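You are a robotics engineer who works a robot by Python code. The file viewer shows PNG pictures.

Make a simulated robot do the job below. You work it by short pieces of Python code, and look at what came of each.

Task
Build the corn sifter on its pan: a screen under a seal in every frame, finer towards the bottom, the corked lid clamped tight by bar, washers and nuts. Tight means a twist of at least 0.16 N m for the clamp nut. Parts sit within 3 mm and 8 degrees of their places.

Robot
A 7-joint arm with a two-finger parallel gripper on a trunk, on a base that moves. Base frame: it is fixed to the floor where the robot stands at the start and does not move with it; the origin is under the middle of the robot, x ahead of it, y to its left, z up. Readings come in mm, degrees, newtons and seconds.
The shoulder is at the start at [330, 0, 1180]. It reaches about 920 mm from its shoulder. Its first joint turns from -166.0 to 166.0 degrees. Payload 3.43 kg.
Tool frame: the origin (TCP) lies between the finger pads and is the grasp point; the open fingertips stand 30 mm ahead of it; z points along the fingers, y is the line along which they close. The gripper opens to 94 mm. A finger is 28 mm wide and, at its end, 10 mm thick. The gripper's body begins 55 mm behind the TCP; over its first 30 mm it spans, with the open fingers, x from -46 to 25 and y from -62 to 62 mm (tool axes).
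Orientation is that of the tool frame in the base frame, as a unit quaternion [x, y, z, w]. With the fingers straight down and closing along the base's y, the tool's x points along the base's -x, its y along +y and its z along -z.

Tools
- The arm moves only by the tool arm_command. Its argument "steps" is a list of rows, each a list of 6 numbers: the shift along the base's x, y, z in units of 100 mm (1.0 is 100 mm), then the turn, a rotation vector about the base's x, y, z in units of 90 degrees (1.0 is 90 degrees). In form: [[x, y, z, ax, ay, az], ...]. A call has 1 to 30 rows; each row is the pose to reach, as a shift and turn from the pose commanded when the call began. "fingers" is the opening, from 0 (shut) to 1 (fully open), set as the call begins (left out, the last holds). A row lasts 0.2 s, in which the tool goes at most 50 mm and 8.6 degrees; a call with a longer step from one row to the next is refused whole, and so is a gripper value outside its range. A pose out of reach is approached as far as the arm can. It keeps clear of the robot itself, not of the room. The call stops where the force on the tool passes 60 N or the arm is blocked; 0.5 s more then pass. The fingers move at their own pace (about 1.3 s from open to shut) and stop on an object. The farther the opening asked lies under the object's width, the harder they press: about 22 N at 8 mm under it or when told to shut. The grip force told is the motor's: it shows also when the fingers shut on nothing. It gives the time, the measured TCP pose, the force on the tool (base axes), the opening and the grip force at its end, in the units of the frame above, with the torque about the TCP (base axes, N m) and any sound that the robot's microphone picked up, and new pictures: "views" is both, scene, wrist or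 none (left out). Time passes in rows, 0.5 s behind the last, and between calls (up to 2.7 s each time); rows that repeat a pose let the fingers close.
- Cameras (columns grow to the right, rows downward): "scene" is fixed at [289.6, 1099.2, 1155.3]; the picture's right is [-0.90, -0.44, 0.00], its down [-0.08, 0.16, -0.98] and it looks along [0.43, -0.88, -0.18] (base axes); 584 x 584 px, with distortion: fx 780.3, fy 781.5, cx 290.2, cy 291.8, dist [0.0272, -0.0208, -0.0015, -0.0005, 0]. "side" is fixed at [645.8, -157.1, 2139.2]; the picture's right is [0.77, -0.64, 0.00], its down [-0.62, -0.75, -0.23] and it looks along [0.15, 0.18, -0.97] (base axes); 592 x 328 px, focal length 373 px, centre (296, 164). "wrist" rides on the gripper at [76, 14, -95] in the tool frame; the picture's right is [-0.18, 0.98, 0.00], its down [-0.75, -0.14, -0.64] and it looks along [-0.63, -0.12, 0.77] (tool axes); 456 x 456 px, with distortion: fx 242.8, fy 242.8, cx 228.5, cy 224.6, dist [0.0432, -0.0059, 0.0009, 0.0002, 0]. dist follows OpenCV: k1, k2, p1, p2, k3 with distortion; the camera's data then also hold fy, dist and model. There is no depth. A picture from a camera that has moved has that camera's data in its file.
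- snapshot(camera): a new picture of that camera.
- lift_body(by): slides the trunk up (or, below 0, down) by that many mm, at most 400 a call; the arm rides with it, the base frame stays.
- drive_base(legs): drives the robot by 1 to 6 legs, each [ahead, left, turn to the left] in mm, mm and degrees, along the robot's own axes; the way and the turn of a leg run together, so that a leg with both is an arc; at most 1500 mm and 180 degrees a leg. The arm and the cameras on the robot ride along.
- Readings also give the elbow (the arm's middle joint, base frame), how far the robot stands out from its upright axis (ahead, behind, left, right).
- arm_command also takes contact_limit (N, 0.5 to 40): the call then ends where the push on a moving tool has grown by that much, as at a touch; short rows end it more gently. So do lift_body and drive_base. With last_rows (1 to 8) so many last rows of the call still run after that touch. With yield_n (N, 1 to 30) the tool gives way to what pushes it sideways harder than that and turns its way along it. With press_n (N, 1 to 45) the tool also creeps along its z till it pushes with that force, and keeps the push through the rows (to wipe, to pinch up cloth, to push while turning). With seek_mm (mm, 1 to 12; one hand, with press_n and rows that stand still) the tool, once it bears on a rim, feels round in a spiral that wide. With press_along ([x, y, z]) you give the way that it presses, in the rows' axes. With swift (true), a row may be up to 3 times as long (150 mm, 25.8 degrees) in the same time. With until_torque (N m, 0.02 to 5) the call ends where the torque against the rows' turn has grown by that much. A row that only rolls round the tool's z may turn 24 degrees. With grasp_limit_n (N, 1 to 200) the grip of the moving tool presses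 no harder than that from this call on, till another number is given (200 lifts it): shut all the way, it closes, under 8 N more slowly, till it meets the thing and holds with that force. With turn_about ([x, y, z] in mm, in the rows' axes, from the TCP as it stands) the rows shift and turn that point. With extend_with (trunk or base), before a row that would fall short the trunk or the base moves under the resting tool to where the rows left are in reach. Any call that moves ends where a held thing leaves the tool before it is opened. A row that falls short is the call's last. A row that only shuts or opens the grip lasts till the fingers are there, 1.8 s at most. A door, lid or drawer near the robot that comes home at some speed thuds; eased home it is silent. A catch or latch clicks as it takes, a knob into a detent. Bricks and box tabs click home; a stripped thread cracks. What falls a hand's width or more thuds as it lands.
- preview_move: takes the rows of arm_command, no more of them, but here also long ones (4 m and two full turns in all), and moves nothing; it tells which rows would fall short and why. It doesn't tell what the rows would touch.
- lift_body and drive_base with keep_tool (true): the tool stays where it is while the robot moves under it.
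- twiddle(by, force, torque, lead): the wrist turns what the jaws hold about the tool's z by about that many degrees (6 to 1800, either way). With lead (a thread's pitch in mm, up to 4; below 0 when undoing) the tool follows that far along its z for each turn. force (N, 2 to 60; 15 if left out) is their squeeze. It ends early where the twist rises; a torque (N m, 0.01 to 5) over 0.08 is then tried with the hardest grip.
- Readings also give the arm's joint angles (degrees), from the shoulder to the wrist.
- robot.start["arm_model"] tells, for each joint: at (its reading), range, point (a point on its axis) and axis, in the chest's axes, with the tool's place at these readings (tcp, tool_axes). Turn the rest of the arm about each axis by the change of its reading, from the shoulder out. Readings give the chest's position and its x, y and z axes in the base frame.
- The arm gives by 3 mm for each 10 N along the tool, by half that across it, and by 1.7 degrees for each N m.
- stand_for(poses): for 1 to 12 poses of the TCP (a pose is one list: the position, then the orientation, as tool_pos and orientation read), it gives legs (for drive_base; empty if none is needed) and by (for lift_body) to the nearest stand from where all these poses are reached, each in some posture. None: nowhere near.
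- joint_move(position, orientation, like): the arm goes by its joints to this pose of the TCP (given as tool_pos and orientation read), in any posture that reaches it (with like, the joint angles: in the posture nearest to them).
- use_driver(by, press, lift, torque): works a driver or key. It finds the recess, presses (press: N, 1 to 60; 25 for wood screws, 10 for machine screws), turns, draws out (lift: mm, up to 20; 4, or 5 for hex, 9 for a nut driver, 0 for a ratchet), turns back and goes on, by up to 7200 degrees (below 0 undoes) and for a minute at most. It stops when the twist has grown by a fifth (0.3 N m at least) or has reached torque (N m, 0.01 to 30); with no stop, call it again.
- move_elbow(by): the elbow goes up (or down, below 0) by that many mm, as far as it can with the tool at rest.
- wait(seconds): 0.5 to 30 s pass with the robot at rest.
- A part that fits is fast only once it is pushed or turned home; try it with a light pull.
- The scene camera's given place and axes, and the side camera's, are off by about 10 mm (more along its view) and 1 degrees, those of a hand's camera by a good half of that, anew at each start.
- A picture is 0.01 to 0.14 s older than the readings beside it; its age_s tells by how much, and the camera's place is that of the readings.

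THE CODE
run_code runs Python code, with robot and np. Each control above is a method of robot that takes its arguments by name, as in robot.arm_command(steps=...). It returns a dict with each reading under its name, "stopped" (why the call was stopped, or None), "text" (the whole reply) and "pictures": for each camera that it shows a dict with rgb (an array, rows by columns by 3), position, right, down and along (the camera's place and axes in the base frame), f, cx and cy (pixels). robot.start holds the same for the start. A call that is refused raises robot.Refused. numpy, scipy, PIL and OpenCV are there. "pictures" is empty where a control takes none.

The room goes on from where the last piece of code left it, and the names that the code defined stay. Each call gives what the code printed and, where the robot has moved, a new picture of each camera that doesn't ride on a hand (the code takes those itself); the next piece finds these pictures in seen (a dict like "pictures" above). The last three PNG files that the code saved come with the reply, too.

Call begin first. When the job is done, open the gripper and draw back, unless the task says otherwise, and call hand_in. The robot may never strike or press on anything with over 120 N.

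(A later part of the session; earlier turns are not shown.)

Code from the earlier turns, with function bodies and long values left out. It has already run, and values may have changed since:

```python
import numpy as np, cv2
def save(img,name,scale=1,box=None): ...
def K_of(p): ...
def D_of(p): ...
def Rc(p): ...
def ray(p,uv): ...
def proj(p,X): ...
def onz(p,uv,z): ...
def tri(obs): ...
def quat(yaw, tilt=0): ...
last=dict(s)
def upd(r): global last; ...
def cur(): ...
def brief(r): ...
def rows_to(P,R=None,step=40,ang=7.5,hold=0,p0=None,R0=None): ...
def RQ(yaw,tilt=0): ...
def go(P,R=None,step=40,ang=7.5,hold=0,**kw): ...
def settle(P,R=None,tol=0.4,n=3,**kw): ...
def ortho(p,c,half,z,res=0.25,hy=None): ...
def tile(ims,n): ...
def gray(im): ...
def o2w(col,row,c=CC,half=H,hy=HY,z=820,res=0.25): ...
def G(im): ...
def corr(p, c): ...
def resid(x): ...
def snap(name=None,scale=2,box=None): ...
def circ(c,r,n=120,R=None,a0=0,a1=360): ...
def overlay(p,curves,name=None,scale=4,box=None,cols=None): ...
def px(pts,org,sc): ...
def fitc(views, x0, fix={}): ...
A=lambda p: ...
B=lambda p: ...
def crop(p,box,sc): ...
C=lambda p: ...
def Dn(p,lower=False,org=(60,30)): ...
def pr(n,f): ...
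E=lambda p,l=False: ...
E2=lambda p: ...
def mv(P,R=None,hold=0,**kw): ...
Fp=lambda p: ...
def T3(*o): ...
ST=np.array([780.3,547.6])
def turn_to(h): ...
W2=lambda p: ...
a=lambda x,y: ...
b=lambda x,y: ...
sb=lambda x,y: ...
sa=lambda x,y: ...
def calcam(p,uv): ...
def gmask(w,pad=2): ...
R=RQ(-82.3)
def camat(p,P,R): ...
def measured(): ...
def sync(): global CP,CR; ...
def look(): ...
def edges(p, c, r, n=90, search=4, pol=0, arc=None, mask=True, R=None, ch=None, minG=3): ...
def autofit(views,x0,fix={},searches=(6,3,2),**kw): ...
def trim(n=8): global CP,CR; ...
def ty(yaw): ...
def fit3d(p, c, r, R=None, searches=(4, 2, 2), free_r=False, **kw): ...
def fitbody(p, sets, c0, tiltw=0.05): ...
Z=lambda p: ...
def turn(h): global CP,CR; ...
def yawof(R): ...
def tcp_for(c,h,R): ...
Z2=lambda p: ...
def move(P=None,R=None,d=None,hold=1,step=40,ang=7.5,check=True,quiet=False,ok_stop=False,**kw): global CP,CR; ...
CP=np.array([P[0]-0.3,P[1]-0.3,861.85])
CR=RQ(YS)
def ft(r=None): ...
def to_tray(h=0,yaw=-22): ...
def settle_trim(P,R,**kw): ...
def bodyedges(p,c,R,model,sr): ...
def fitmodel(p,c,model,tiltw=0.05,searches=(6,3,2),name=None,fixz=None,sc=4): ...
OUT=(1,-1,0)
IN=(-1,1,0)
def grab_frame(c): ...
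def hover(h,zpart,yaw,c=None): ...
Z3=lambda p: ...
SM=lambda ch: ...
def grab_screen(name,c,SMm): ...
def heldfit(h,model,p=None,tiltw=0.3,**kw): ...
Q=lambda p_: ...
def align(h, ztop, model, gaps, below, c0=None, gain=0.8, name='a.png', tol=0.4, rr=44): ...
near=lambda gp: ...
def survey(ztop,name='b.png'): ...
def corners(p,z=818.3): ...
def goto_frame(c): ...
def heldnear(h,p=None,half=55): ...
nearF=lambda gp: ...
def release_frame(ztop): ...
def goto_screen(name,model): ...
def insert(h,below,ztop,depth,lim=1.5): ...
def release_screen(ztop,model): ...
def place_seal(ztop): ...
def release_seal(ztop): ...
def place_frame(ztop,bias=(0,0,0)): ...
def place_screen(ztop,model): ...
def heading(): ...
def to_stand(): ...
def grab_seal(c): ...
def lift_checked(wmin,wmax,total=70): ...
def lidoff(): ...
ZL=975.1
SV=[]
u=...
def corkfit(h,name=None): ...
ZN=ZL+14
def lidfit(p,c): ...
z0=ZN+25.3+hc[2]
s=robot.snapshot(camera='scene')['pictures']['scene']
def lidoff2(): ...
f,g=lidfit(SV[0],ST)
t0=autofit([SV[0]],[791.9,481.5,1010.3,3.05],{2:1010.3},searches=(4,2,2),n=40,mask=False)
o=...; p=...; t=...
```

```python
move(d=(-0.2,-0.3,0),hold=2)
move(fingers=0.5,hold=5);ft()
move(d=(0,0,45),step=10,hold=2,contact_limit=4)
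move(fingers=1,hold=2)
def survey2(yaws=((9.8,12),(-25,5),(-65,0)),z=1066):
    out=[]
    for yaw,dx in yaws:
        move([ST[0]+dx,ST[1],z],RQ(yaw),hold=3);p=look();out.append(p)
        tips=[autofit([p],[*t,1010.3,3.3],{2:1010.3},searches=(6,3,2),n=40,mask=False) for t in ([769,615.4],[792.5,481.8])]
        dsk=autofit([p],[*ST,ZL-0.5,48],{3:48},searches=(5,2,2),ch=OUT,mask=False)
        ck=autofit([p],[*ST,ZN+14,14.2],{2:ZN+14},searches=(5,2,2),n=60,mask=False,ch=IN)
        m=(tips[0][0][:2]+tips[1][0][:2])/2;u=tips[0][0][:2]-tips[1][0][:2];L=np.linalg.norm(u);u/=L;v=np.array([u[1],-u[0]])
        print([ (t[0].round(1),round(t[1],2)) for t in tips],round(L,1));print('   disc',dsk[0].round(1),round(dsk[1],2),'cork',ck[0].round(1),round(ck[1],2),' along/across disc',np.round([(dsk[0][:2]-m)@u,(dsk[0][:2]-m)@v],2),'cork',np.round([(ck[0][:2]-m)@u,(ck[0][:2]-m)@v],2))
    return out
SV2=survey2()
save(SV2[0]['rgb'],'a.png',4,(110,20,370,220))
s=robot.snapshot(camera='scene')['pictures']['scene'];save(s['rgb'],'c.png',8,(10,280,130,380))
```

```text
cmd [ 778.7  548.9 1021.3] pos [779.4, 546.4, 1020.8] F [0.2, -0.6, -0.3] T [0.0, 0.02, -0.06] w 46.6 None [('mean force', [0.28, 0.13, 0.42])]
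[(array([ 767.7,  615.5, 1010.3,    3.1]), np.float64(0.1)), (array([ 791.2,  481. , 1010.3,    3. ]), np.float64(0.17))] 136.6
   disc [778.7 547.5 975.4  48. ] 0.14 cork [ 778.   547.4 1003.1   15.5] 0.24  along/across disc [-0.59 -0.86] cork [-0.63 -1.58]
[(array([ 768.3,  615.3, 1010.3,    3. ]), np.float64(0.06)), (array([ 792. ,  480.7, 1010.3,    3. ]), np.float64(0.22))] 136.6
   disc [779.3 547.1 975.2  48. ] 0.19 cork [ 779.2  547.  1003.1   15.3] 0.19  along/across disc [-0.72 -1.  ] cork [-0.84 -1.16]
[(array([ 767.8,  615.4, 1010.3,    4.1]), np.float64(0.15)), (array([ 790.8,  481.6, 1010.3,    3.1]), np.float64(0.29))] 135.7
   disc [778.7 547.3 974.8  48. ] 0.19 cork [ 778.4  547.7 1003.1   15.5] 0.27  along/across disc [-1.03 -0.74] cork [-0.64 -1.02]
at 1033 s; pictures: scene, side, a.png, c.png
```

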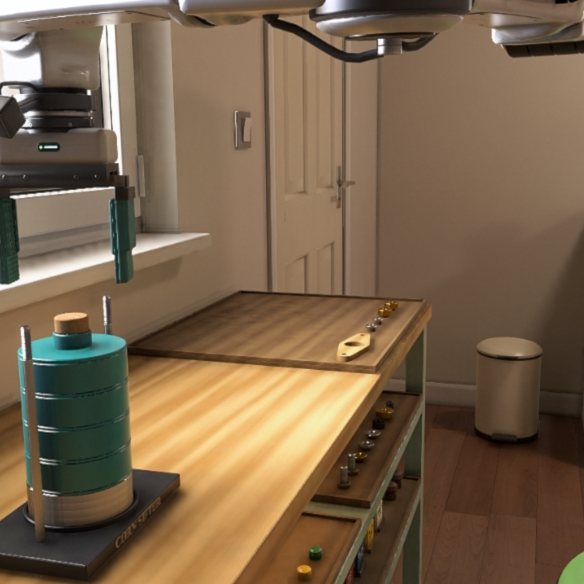

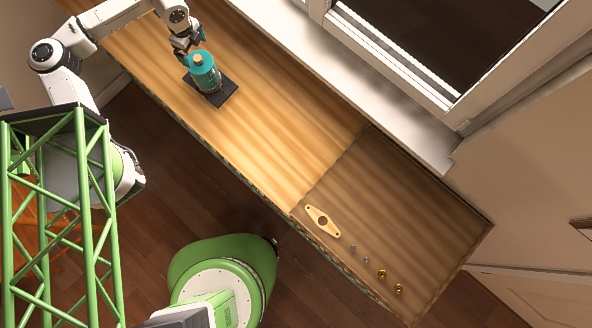

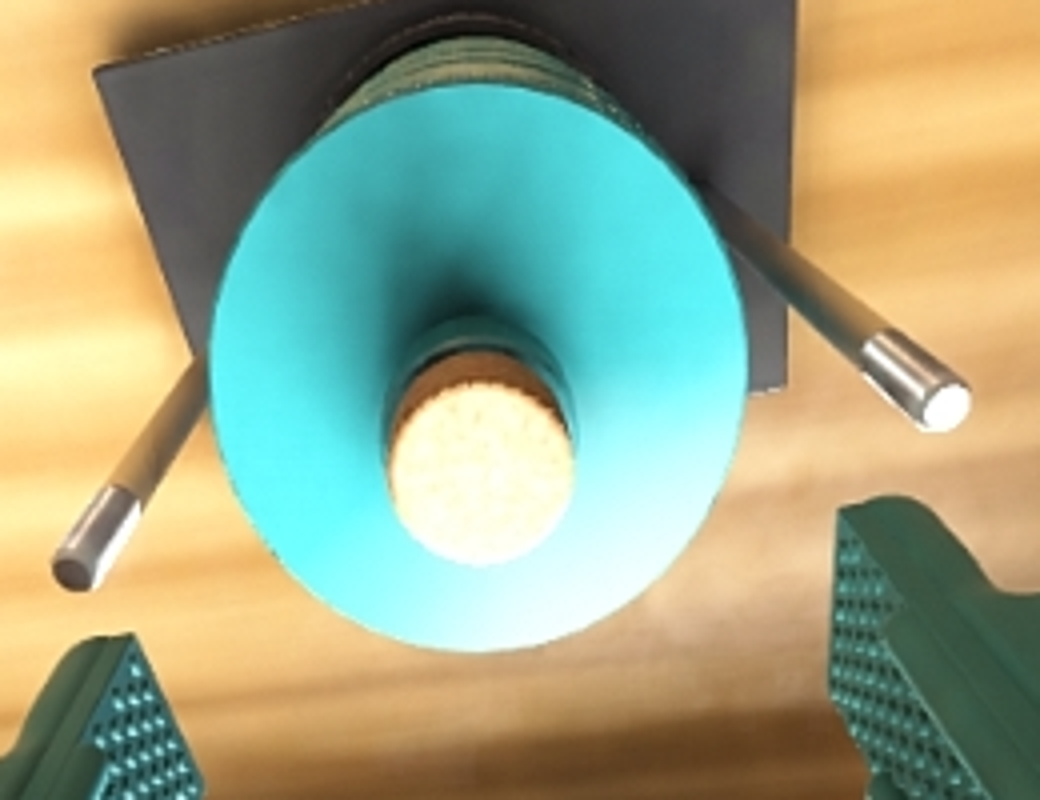

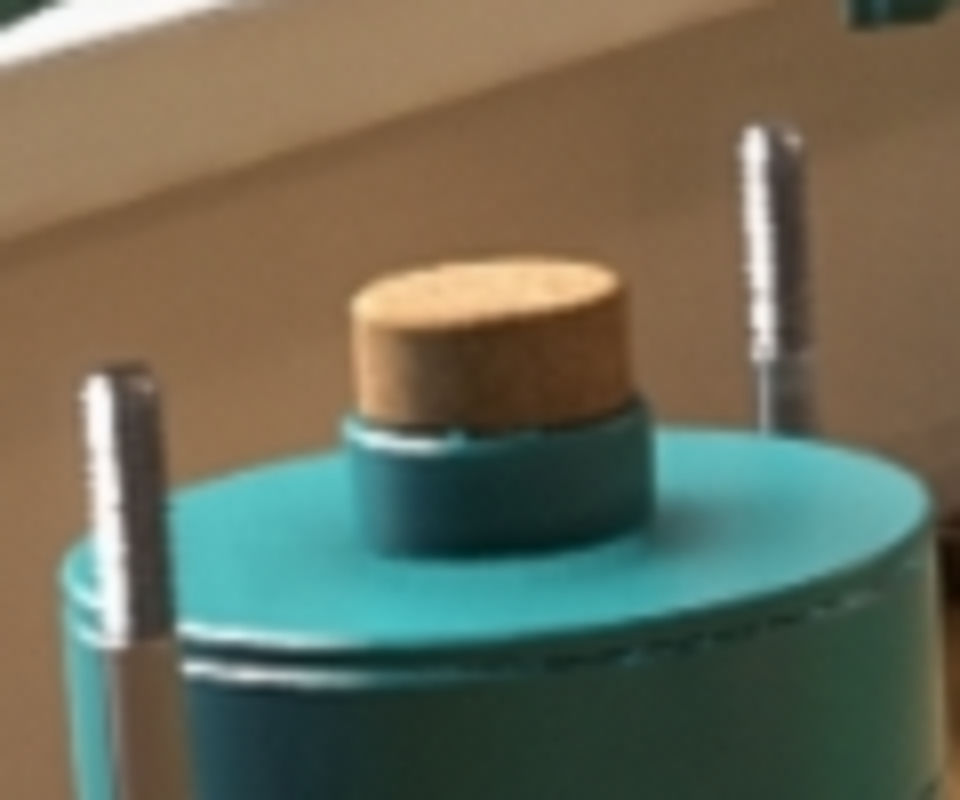

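```python
move([ST[0],ST[1],1075],RQ(-80.2),hold=1);brief(last);print(last["joints allow a turn about the tool's z of"])
print(robot.preview_move(steps=rows_to(np.array([ST[0],ST[1],1000]),RQ(-80.2),40,7.5,0,CP,CR))['text'])
p=look();save(p['rgb'],'a.png',2)
to_tray(12,-30)
brief(last)
BC=np.array([766,-133.7,818.5])
for z in (930,870,838):
    print(z,robot.preview_move(steps=rows_to(np.array([BC[0],BC[1],z]),RQ(-82.2),40,7.5,0,CP,CR))['text'])
```

```text
pos [782.4, 546.3, 1075.2] q [0.645, 0.764, -0.001, 0.0] F [-0.3, 0.4, 0.0] T [-0.02, -0.01, 0.02] w 93.6 0.0 stop None J [-26.9, 86.2, 89.1, 94.5, -86.4, -91.2, 74.1] elb [458.9, 612.3, 1273.2] {}
[90.0, -250.0]
every row is in reach
pos [937.7, -65.3, 1100.9] q [0.643, 0.766, -0.001, 0.001] F [-0.4, -0.6, 0.4] T [0.04, -0.01, -0.01] w 93.6 0.1 stop None J [-34.0, 84.9, 85.3, 117.0, -87.7, -96.4, 8.6] elb [856.4, 253.7, 1271.6] {}
930 every row is in reach
870 every row is in reach
838 every row is in reach
at 1039 s; pictures: scene, side, a.png
```

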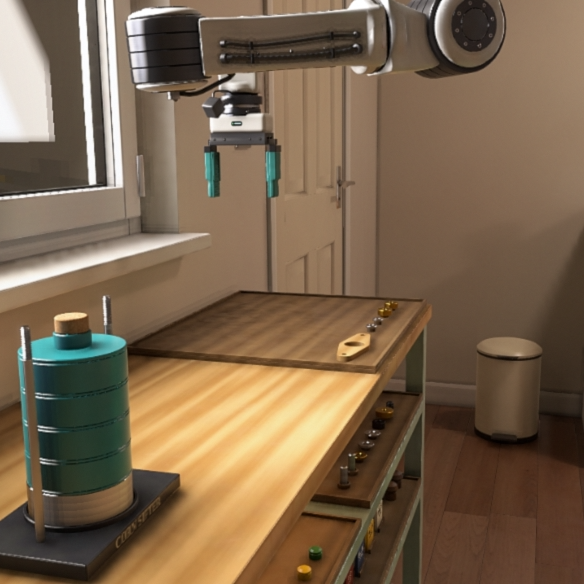

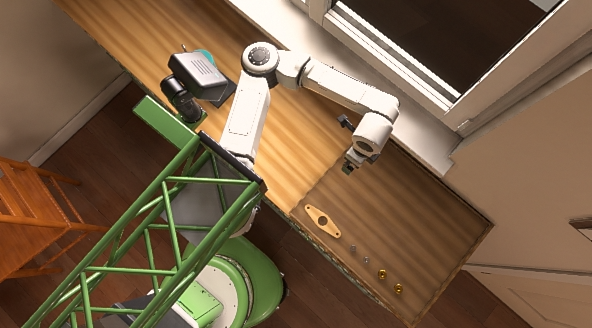

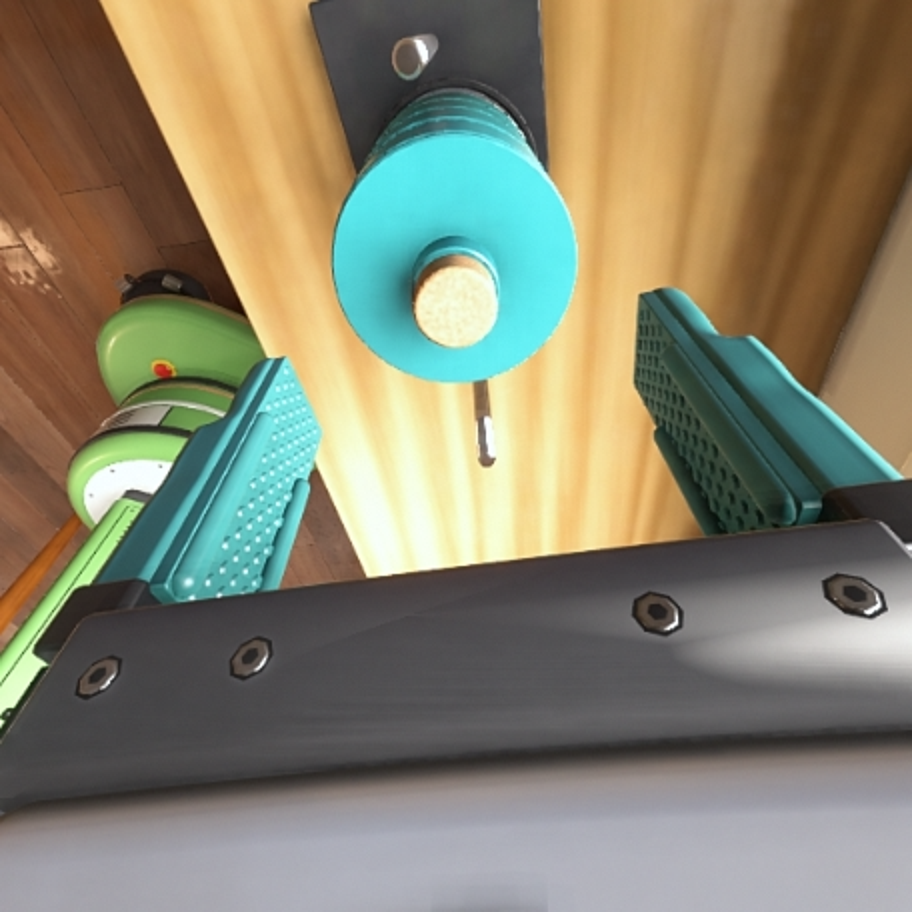

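```python
move([BC[0]+20,BC[1],960],RQ(-82.2),hold=1);brief(last)
move([BC[0],BC[1]+5,900],hold=3);brief(last)
b1=look();save(b1['rgb'],'a.png',2)
move([BC[0]+8,BC[1]-55,880],hold=3);brief(last)
b2=look();save(b2['rgb'],'b.png',2)
```

```text
pos [785.1, -133.2, 960.4] q [0.656, 0.754, 0.002, 0.001] F [0.5, -0.9, -0.3] T [0.0, -0.01, -0.01] w 93.6 0.1 stop None J [-23.9, 69.2, 105.6, 133.5, -64.3, -93.6, -18.4] elb [875.8, 183.7, 1162.2] {}
pos [765.3, -127.9, 898.0] q [0.656, 0.754, 0.001, 0.001] F [0.7, 0.4, -0.4] T [0.03, 0.04, 0.0] w 93.6 0.0 stop None J [-25.6, 65.6, 115.6, 131.3, -55.1, -88.7, -18.5] elb [858.5, 190.5, 1131.8] {}
pos [771.7, -187.9, 879.4] q [0.656, 0.754, 0.001, 0.001] F [0.3, 0.3, 0.0] T [0.03, -0.03, 0.04] w 93.6 0.0 stop None J [-15.5, 60.3, 111.1, 122.5, -54.1, -90.2, -19.3] elb [868.2, 126.5, 1107.5] {}
at 1043 s; pictures: scene, side, a.png, b.png
```

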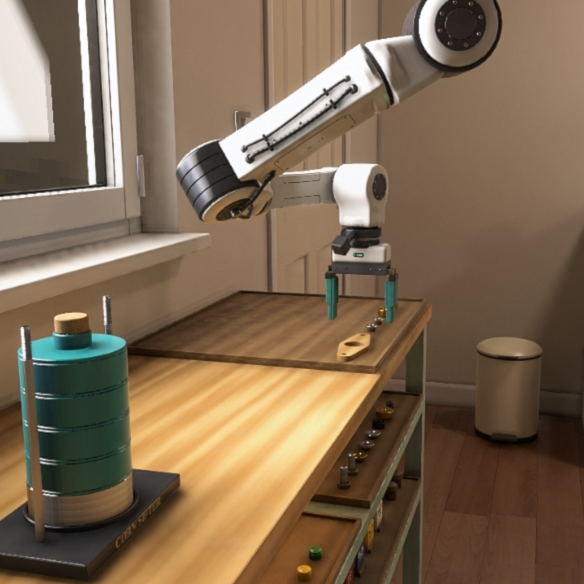

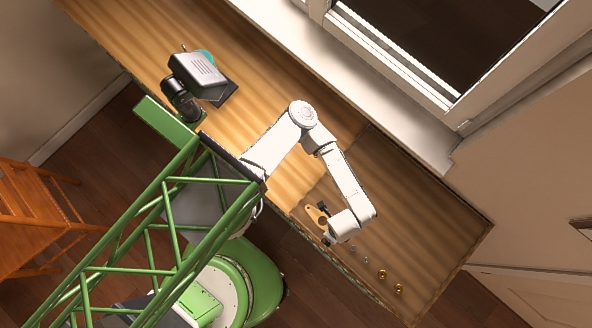

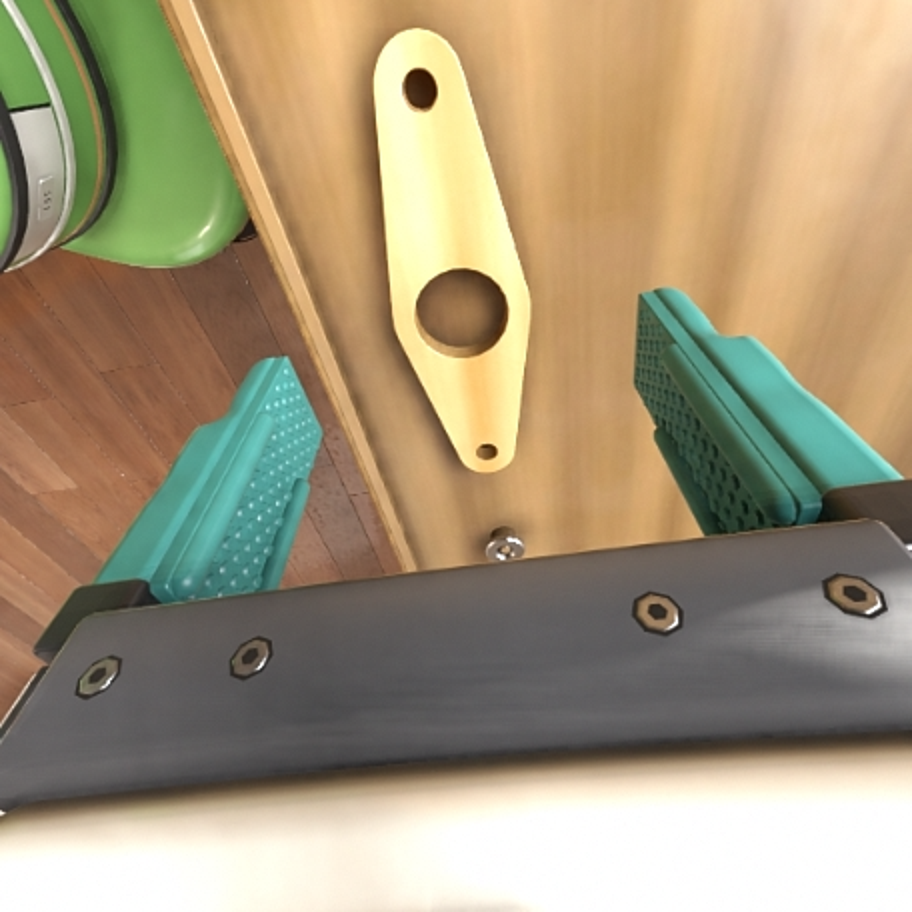

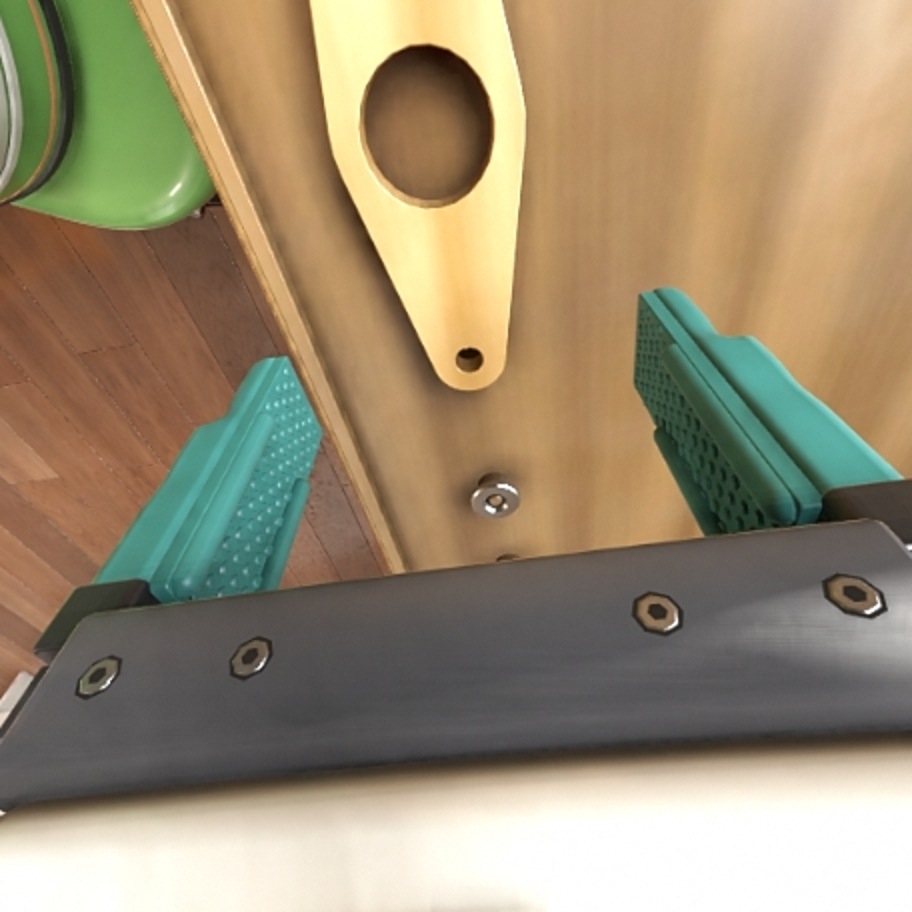

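```python
hC=autofit([b1,b2],[766,-133.7,818.5,17.6],searches=(6,3,2),n=60,mask=False,pol=1);print(hC)
zb=hC[0][2]
for p in (b1,b2):
    print(autofit([p],hC[0],{2:818.5},searches=(6,3,2),n=60,mask=False,pol=1))
    print(autofit([p],[775.4,-201.4,818.5,5],{2:818.5},searches=(5,3,2),n=40,mask=False,pol=1))
print(autofit([b1],[757,-66.5,818.5,5],{2:818.5},searches=(5,3,2),n=40,mask=False,pol=1))
save(b2['rgb'],'a.png',8,(150,10,280,130))
```

```text
(array([ 766.69766212, -136.1919666 ,  818.30150326,   17.78544969]), np.float64(0.32777482492917137), 116)
(array([ 766.1734134 , -136.17952965,  818.5       ,   17.71395956]), np.float64(0.0929190672155037), 60)
(array([ 775.12086913, -203.91077386,  818.5       ,    4.89319594]), np.float64(0.06363799355401104), 40)
(array([ 767.3577063 , -136.00161898,  818.5       ,   17.66690464]), np.float64(0.2859101249442607), 56)
(array([ 776.30190525, -203.83193781,  818.5       ,    4.8924262 ]), np.float64(0.05115343142190509), 40)
(array([757.28381365, -67.95952033, 818.5       ,   4.72944656]), np.float64(0.19681439512286752), 40)
at 1043 s; pictures: a.png
```

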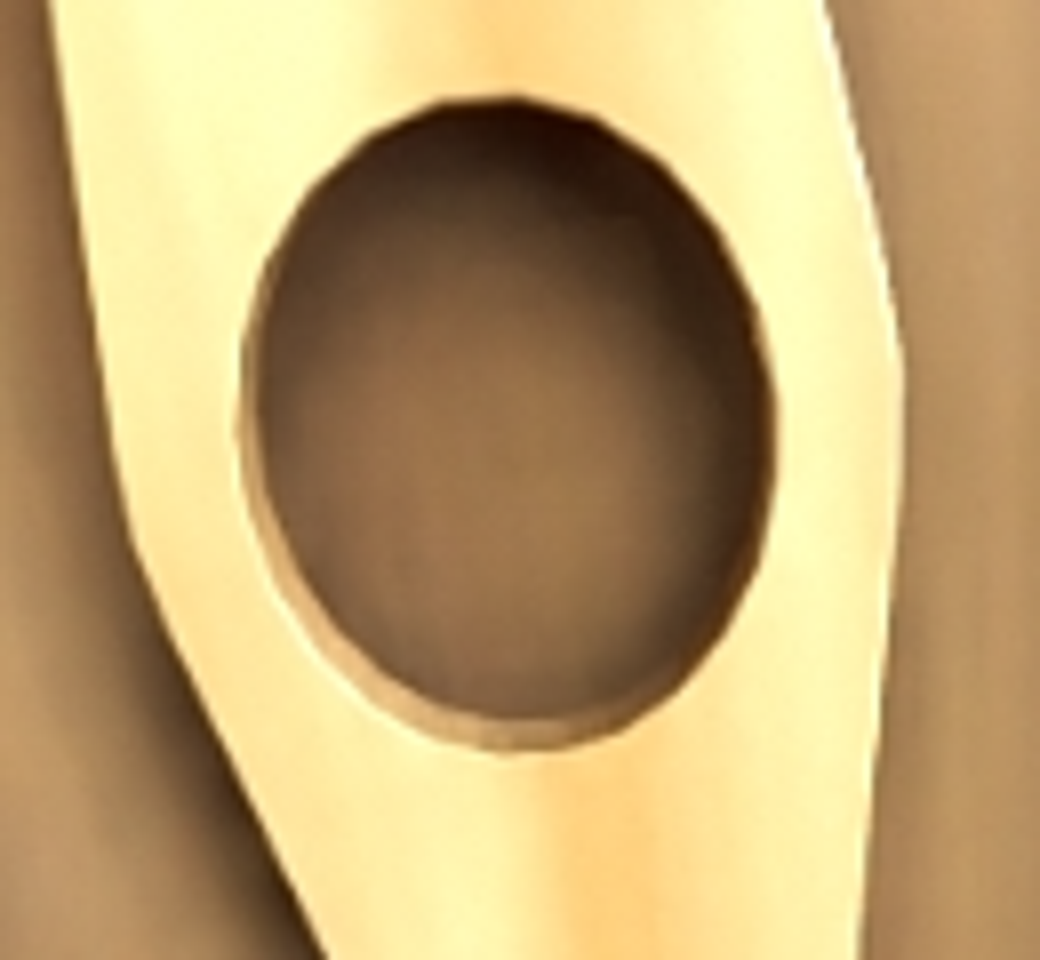

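```python
print(onz(b2,np.array([[120,95.],[150,165]]),812))
BC=np.array([766.5,-136.0,818.5])
move([BC[0],BC[1],880],RQ(-82.5),fingers=64/94,hold=2)
print(settle_trim([BC[0],BC[1],853],RQ(-82.5)));ft()
def barfit(h,ang,name=None,p=None,sr=(4,2,2)):
    # h: centre of top face in the tool frame; ang: bar direction rel. tool x (deg)
    p=p or look();c=CP+CR.apply(h);u=CR.apply([np.cos(np.radians(ang)),np.sin(np.radians(ang)),0]);o=[]
    for s_,r_ in ((1,4.9),(0,17.7),(-1,4.9)):
        cc=c+u*68*s_;f=autofit([p],[*cc,r_],{2:cc[2]},searches=sr,n=40 if s_ else 60,mask=(s_==0),pol=1);o.append(f)
    T=[CR.inv().apply(f[0][:3]-CP) for f in o]
    a=np.degrees(np.arctan2(*(T[0]-T[2])[[1,0]]))
    print('bar',[ (t[:2].round(2).tolist(),f[0][3].round(2),round(f[1],2)) for t,f in zip(T,o)],'ang',a.round(2),'L',np.linalg.norm(T[0]-T[2]).round(1))
    if name: overlay(p,[circ(f[0][:3],f[0][3],30) for f in o],name,3,(100,0,360,300))
    return T,a
T,a=barfit([0,0,853-818.5],0,'a.png',sr=(7,3,2))
```

```text
[[ 711.12374693 -148.45111163  812.        ]
 [ 717.0660906  -192.80766719  812.        ]]
[-0.53 -0.52 -0.88 -0.09 -0.19 -0.04]
cmd [ 766.5 -136.   853. ] pos [767.4, -135.6, 853.3] F [0.3, 0.4, 0.2] T [0.02, -0.01, 0.0] w 64.3 None [('mean force', [-0.3, 0.09, -0.51])]
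bar [([69.32, -1.84], np.float64(4.65), np.float64(0.25)), ([1.12, -1.69], np.float64(17.63), np.float64(0.1)), ([-66.67, -1.25], np.float64(4.77), np.float64(0.09))] ang -0.25 L 136.0
at 1047 s; pictures: scene, side, a.png
```

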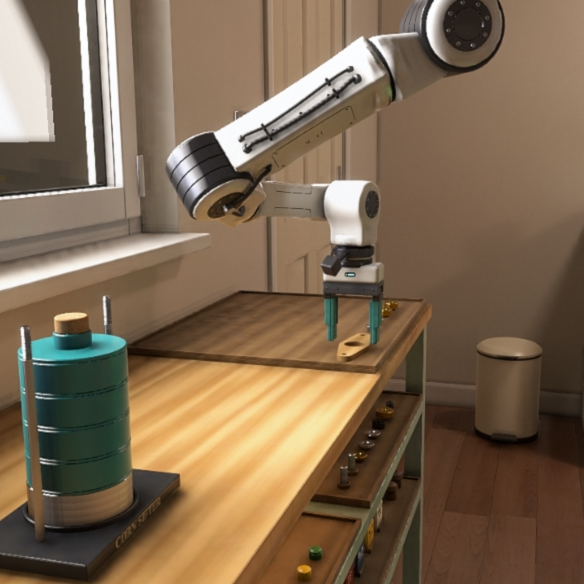

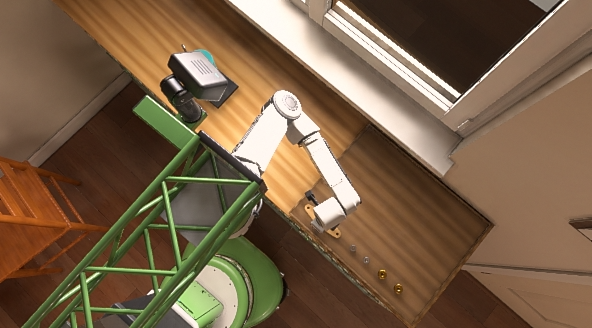

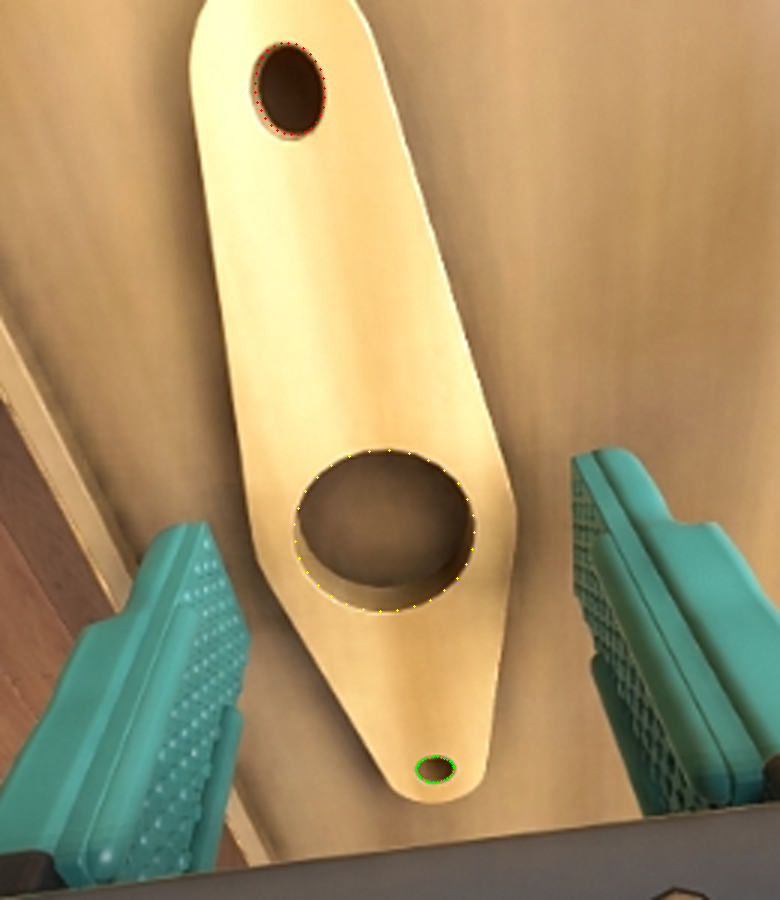

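```python
dd=CR.apply([1.0,-1.5,0])
move([CP[0]+dd[0],CP[1]+dd[1],845],hold=1,contact_limit=4,step=4)
r=move([CP[0],CP[1],839.6],hold=3,contact_limit=3,step=2,ok_stop=True);ft()
T,a=barfit([0,0,CP[2]-818.5],0,'a.png',sr=(5,3,2))
```

```text
cmd [ 764.9 -135.2  839.6] pos [766.8, -134.5, 840.5] F [-0.3, -0.3, 0.5] T [0.05, -0.01, -0.03] w 64.3 None [('mean force', [0.1, 0.44, -0.14])]
bar [([68.51, 0.09], np.float64(4.6), np.float64(0.22)), ([0.51, 0.16], np.float64(17.57), np.float64(0.06)), ([-66.88, 0.53], np.float64(4.75), np.float64(0.08))] ang -0.19 L 135.4
at 1049 s; pictures: scene, side, a.png
```

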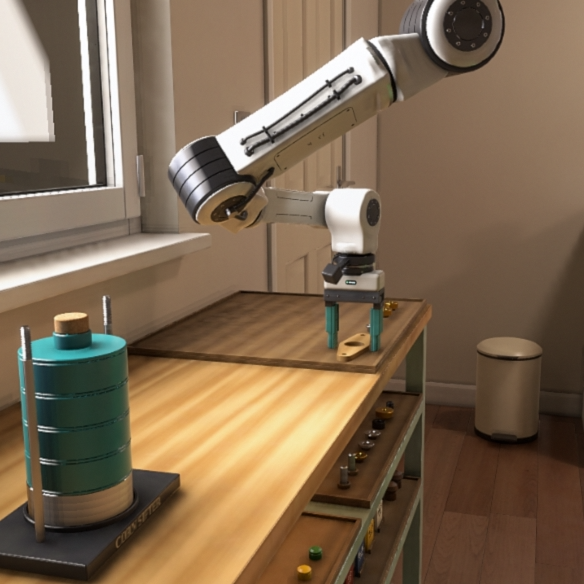

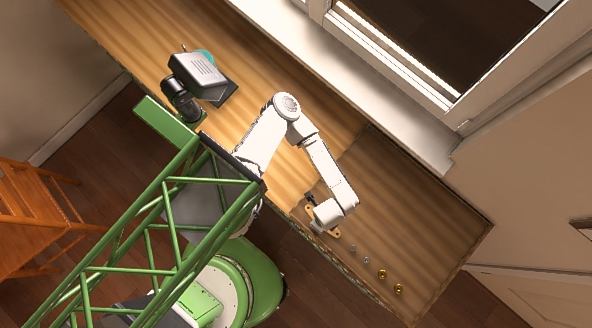

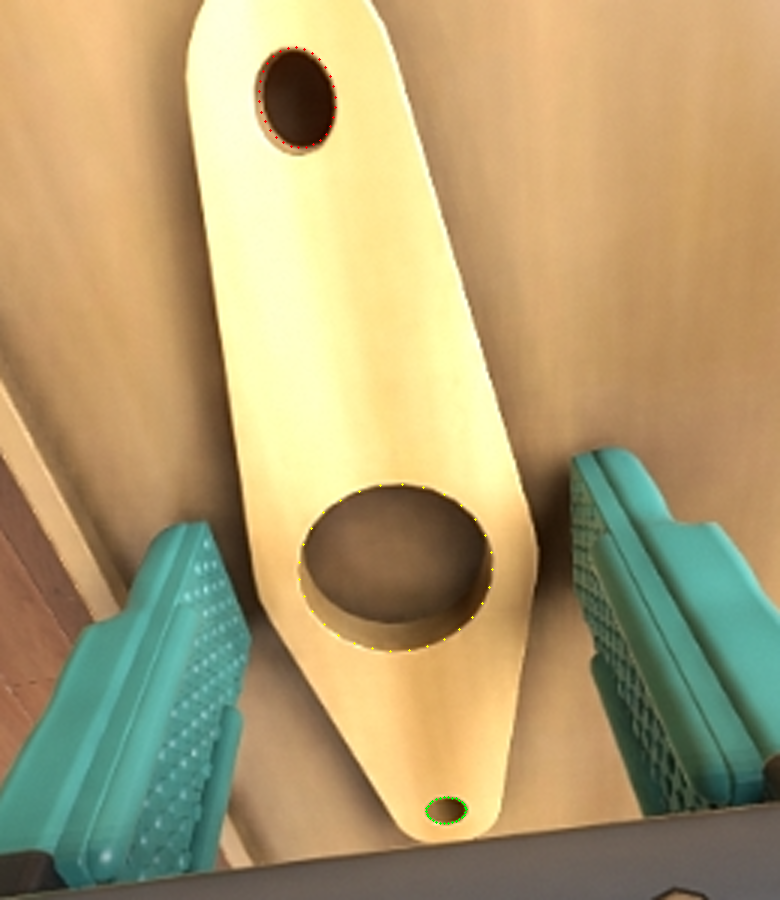

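```python
move(fingers=56/94,hold=4);ft()
move(fingers=0,hold=5);ft()
hb=np.array([0.3,0,21.6])
T,a=barfit(hb,0)
for dz in (2,3,5,10):
    move(d=(0,0,dz),step=2,hold=2);T,a=barfit(hb,0,'a.png');print(last['grip_width'])
    assert 48<last['grip_width']<54
```

```text
cmd [ 764.9 -135.2  839.6] pos [766.9, -134.4, 840.2] F [0.5, -0.4, -0.3] T [-0.02, -0.02, 0.01] w 56.6 None [('mean force', [0.23, -0.03, -0.36])]
cmd [ 764.9 -135.2  839.6] pos [766.4, -134.8, 840.1] F [0.7, 0.0, 0.9] T [-0.03, -0.01, 0.02] w 50.4 None [('mean force', [0.0, -0.06, 0.32])]
bar [([68.47, 0.28], np.float64(4.69), np.float64(0.25)), ([-0.12, 0.4], np.float64(17.72), np.float64(0.07)), ([-68.23, 0.84], np.float64(4.76), np.float64(0.09))] ang -0.24 L 136.7
bar [([68.48, 0.28], np.float64(4.69), np.float64(0.24)), ([-0.12, 0.39], np.float64(17.71), np.float64(0.07)), ([-68.23, 0.85], np.float64(4.76), np.float64(0.09))] ang -0.24 L 136.7
50.4
bar [([68.47, 0.41], np.float64(4.62), np.float64(0.19)), ([-0.13, 0.42], np.float64(17.7), np.float64(0.11)), ([-68.24, 0.85], np.float64(4.75), np.float64(0.09))] ang -0.18 L 136.7
50.4
bar [([68.5, 0.39], np.float64(4.68), np.float64(0.21)), ([-0.14, 0.43], np.float64(17.71), np.float64(0.1)), ([-68.24, 0.85], np.float64(4.76), np.float64(0.08))] ang -0.19 L 136.7
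50.4
bar [([68.15, 0.05], np.float64(5.07), np.float64(0.03)), ([-0.11, 0.59], np.float64(17.71), np.float64(0.14)), ([-68.23, 0.93], np.float64(4.75), np.float64(0.08))] ang -0.37 L 136.4
50.4
at 1057 s; pictures: scene, side, a.png
```

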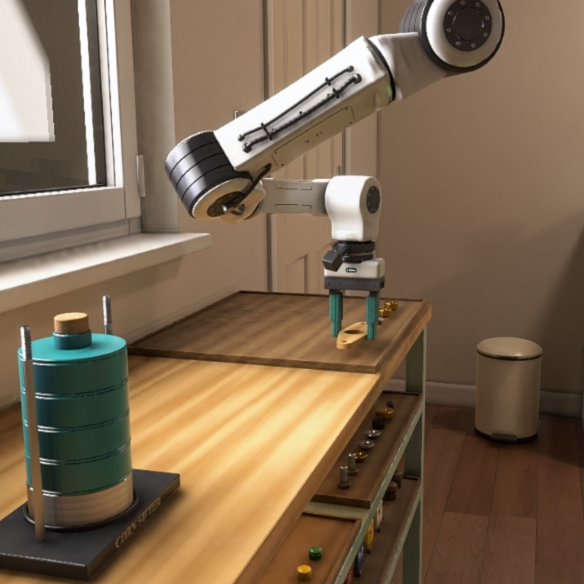

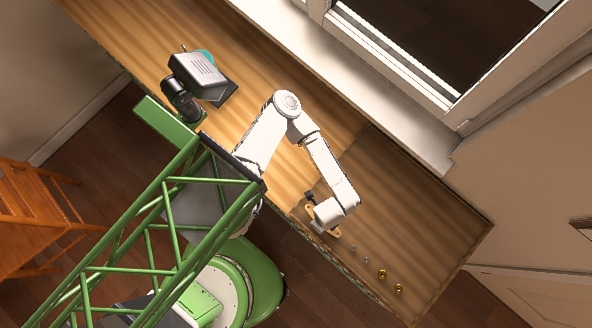

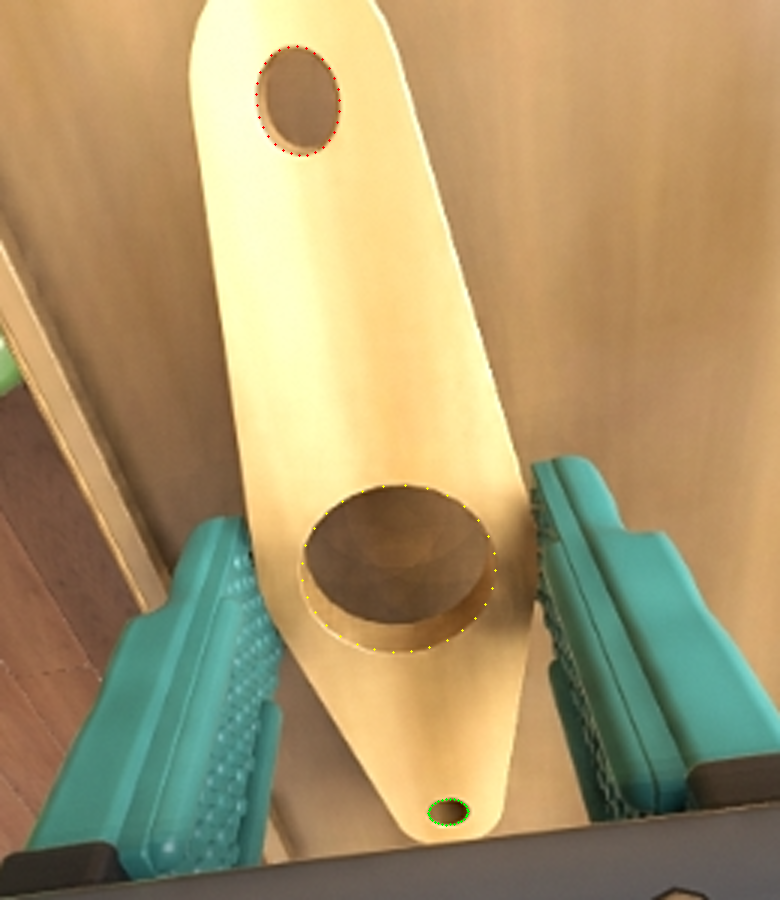

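```python
move(d=(0,0,60),step=12,hold=1)
to_stand();ft()
hb=np.array([-0.1,0.5,21.5])
T,a=barfit(hb,-0.37)
RM=np.array([780.0,548.2])
R=RQ(-80.2)
move([RM[0],RM[1],1110],R,hold=1)
u=CR.apply([np.cos(np.radians(-0.37)),np.sin(np.radians(-0.37)),0]);print(np.degrees(np.arctan2(u[1],u[0]))-90)
for z in (1100,1092,1085): move([RM[0]-24,RM[1]-4,z],hold=0)
print(trim(3));move([RM[0]-24,RM[1]-4,1075],R,hold=3);ft()
p=look();save(p['rgb'],'b.png',3,(100,0,360,300))
```

```text
STOP stopped in row 6: the held thing left the tool; the commanded pose is now the measured one
pos [765.8, -135.6, 919.0] q [0.659, 0.752, 0.001, 0.002] F [0.6, 0.4, -1.2] T [0.04, -0.03, 0.03] w 0.0 15.2 stop stopped in row 6: the held thing left the tool; the commanded pose is now the measured one J [-23.8, 65.8, 111.9, 132.7, -57.7, -91.6, -19.4] elb [865.4, 179.0, 1135.1] {}
Traceback (most recent call last):
  File "code118", line 2, in <module>
    move(d=(0,0,60),step=12,hold=1)
    ~~~~^^^^^^^^^^^^^^^^^^^^^^^^^^^
  File "code38", line 18, in move
    if not ok_stop: print('STOP',r['stopped']);brief(r);raise Exception('stopped')
                                                        ^^^^^^^^^^^^^^^^^^^^^^^^^^
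Exception: stopped
at 1059 s; pictures: scene, side
```

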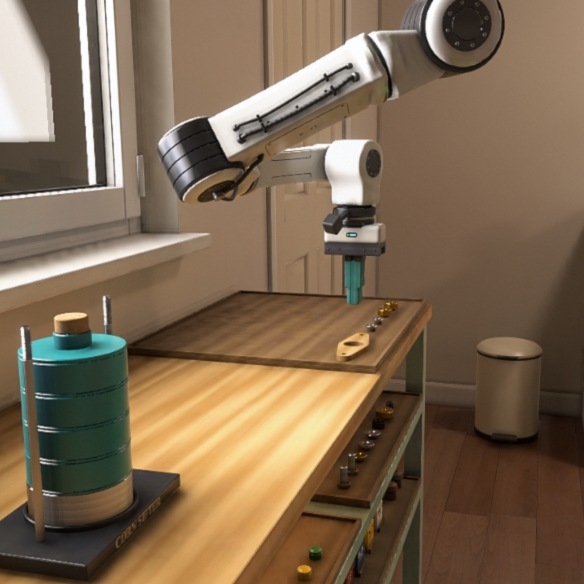

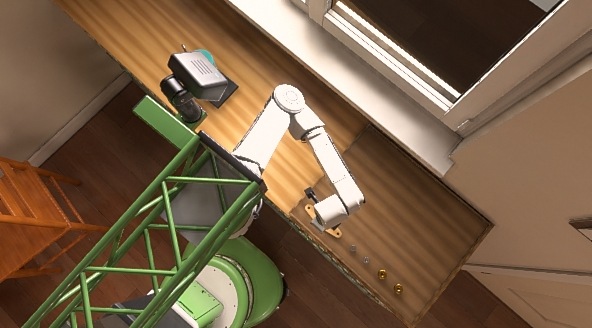

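```python
print(last['text'])
move([BC[0],BC[1]+5,900],RQ(-82.5),fingers=1,hold=6)
b3=look();save(b3['rgb'],'a.png',2)
for c0,r0 in (([757.3,-68],5),([766.2,-136.2],17.7),([775.1,-203.9],5)):
    print(autofit([b3],[*c0,818.5,r0],{2:818.5},searches=(7,3,2),n=40,mask=False,pol=1))
```

```text
time: 1058.7
tool_pos: [765.8, -135.6, 919.0]
orientation: [0.659, 0.752, 0.001, 0.002]
force: [0.6, 0.4, -1.2]
ft_torque: [0.04, -0.03, 0.03]
grip_width: 0.0
grip_force: 15.2
joint angles: [-23.8, 65.8, 111.9, 132.7, -57.7, -91.6, -19.4]
elbow: [865.4, 179.0, 1135.1]
joints allow a turn about the tool's z of: [230.0, -170.0]
trunk travel left (down, up): [-496.0, 114.0]
robot x, y, heading: [250.4, -46.7, 11.1]
stands out: [730.0, 450.0, 329.0, 343.0]
chest position: [572.3, 17.1, 1301.0]
chest axes: [[0.9807, 0.1953, -0.0002], [-0.1953, 0.9807, 0.0], [0.0002, 0.0001, 1.0]]
stopped in row 6: the held thing left the tool; the commanded pose is now the measured one
(array([759.03762253, -69.39358551, 818.5       ,   4.71308473]), np.float64(0.15370612250690777), 40)
(array([ 768.80316121, -137.35510562,  818.5       ,   17.69003631]), np.float64(0.15439889259008893), 39)
(array([ 778.58899334, -204.87613618,  818.5       ,    4.76441959]), np.float64(0.10320795944489003), 40)
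at 1060 s; pictures: scene, side, a.png
```

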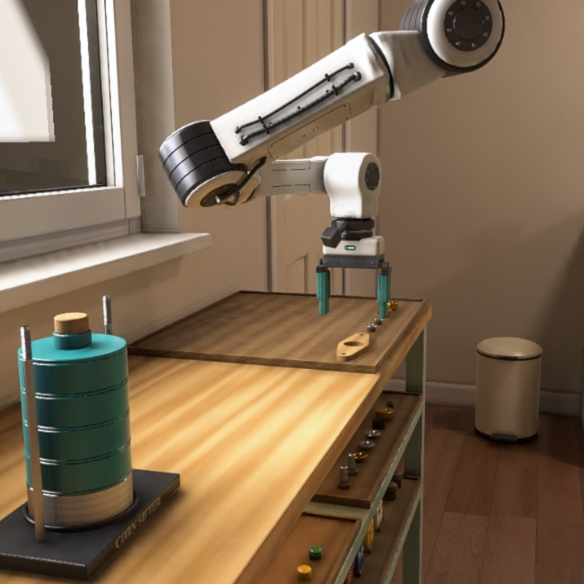

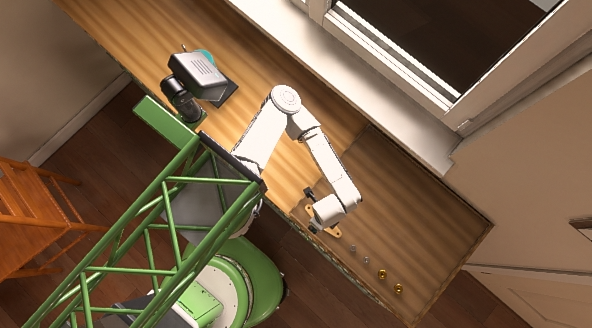

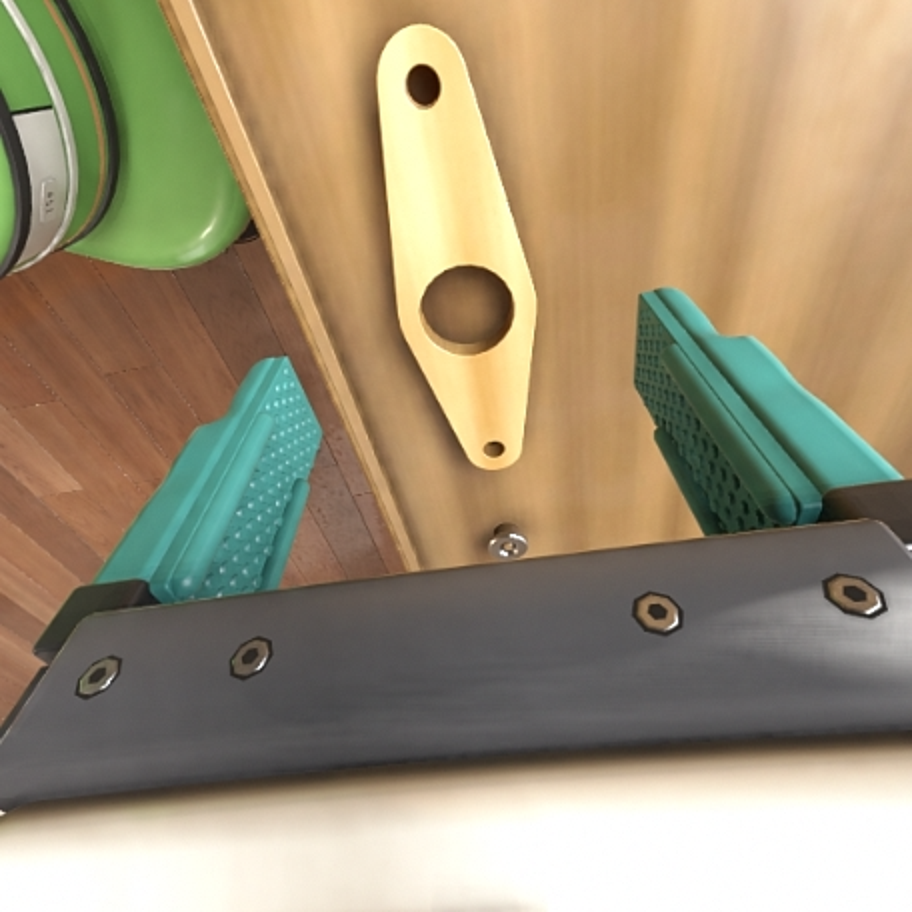

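```python
BC=np.array([768.0,-136.7,818.5])
move([BC[0],BC[1],875],RQ(-81.8),fingers=64/94,hold=2)
print(settle_trim([BC[0],BC[1],850],RQ(-81.8)));ft()
T,a=barfit([0,0,850-818.5],0,sr=(7,3,2))
dd=CR.apply([T[1][0]*0.8,(T[1][1]-0.4)*0.8,0])
move([CP[0]+dd[0],CP[1]+dd[1],843],hold=1,contact_limit=4,step=4)
r=move([CP[0],CP[1],835],hold=1,contact_limit=3,step=1,ok_stop=True);ft()
T,a=barfit([0,0,CP[2]-818.5],0,'a.png',sr=(5,3,2))
```

```text
[-1.7  -0.25 -0.92  0.    0.   -0.27]
cmd [ 768.  -136.7  850. ] pos [769.8, -137.8, 850.6] F [0.4, -0.3, 0.1] T [-0.02, 0.02, 0.01] w 63.6 None [('mean force', [-0.01, 0.28, 0.33])]
bar [([69.06, -0.93], np.float64(4.66), np.float64(0.26)), ([1.03, -1.48], np.float64(17.6), np.float64(0.07)), ([-66.67, -1.74], np.float64(4.79), np.float64(0.11))] ang 0.34 L 135.7
cmd [ 766.4 -136.1  837.8] pos [766.2, -135.6, 837.0] F [0.2, -0.8, 1.7] T [0.0, 0.01, -0.04] w 63.6 stopped in row 9: the force on the tool  [('stopped in row 9', "the force on the tool changed by as much as was asked; the commanded pose now lies on the row's line, as far along as the tool got")]
bar [([68.48, 0.66], np.float64(4.65), np.float64(0.26)), ([0.26, 0.13], np.float64(17.66), np.float64(0.06)), ([-67.54, -0.07], np.float64(4.74), np.float64(0.12))] ang 0.31 L 136.0
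at 1066 s; pictures: scene, side, a.png
```

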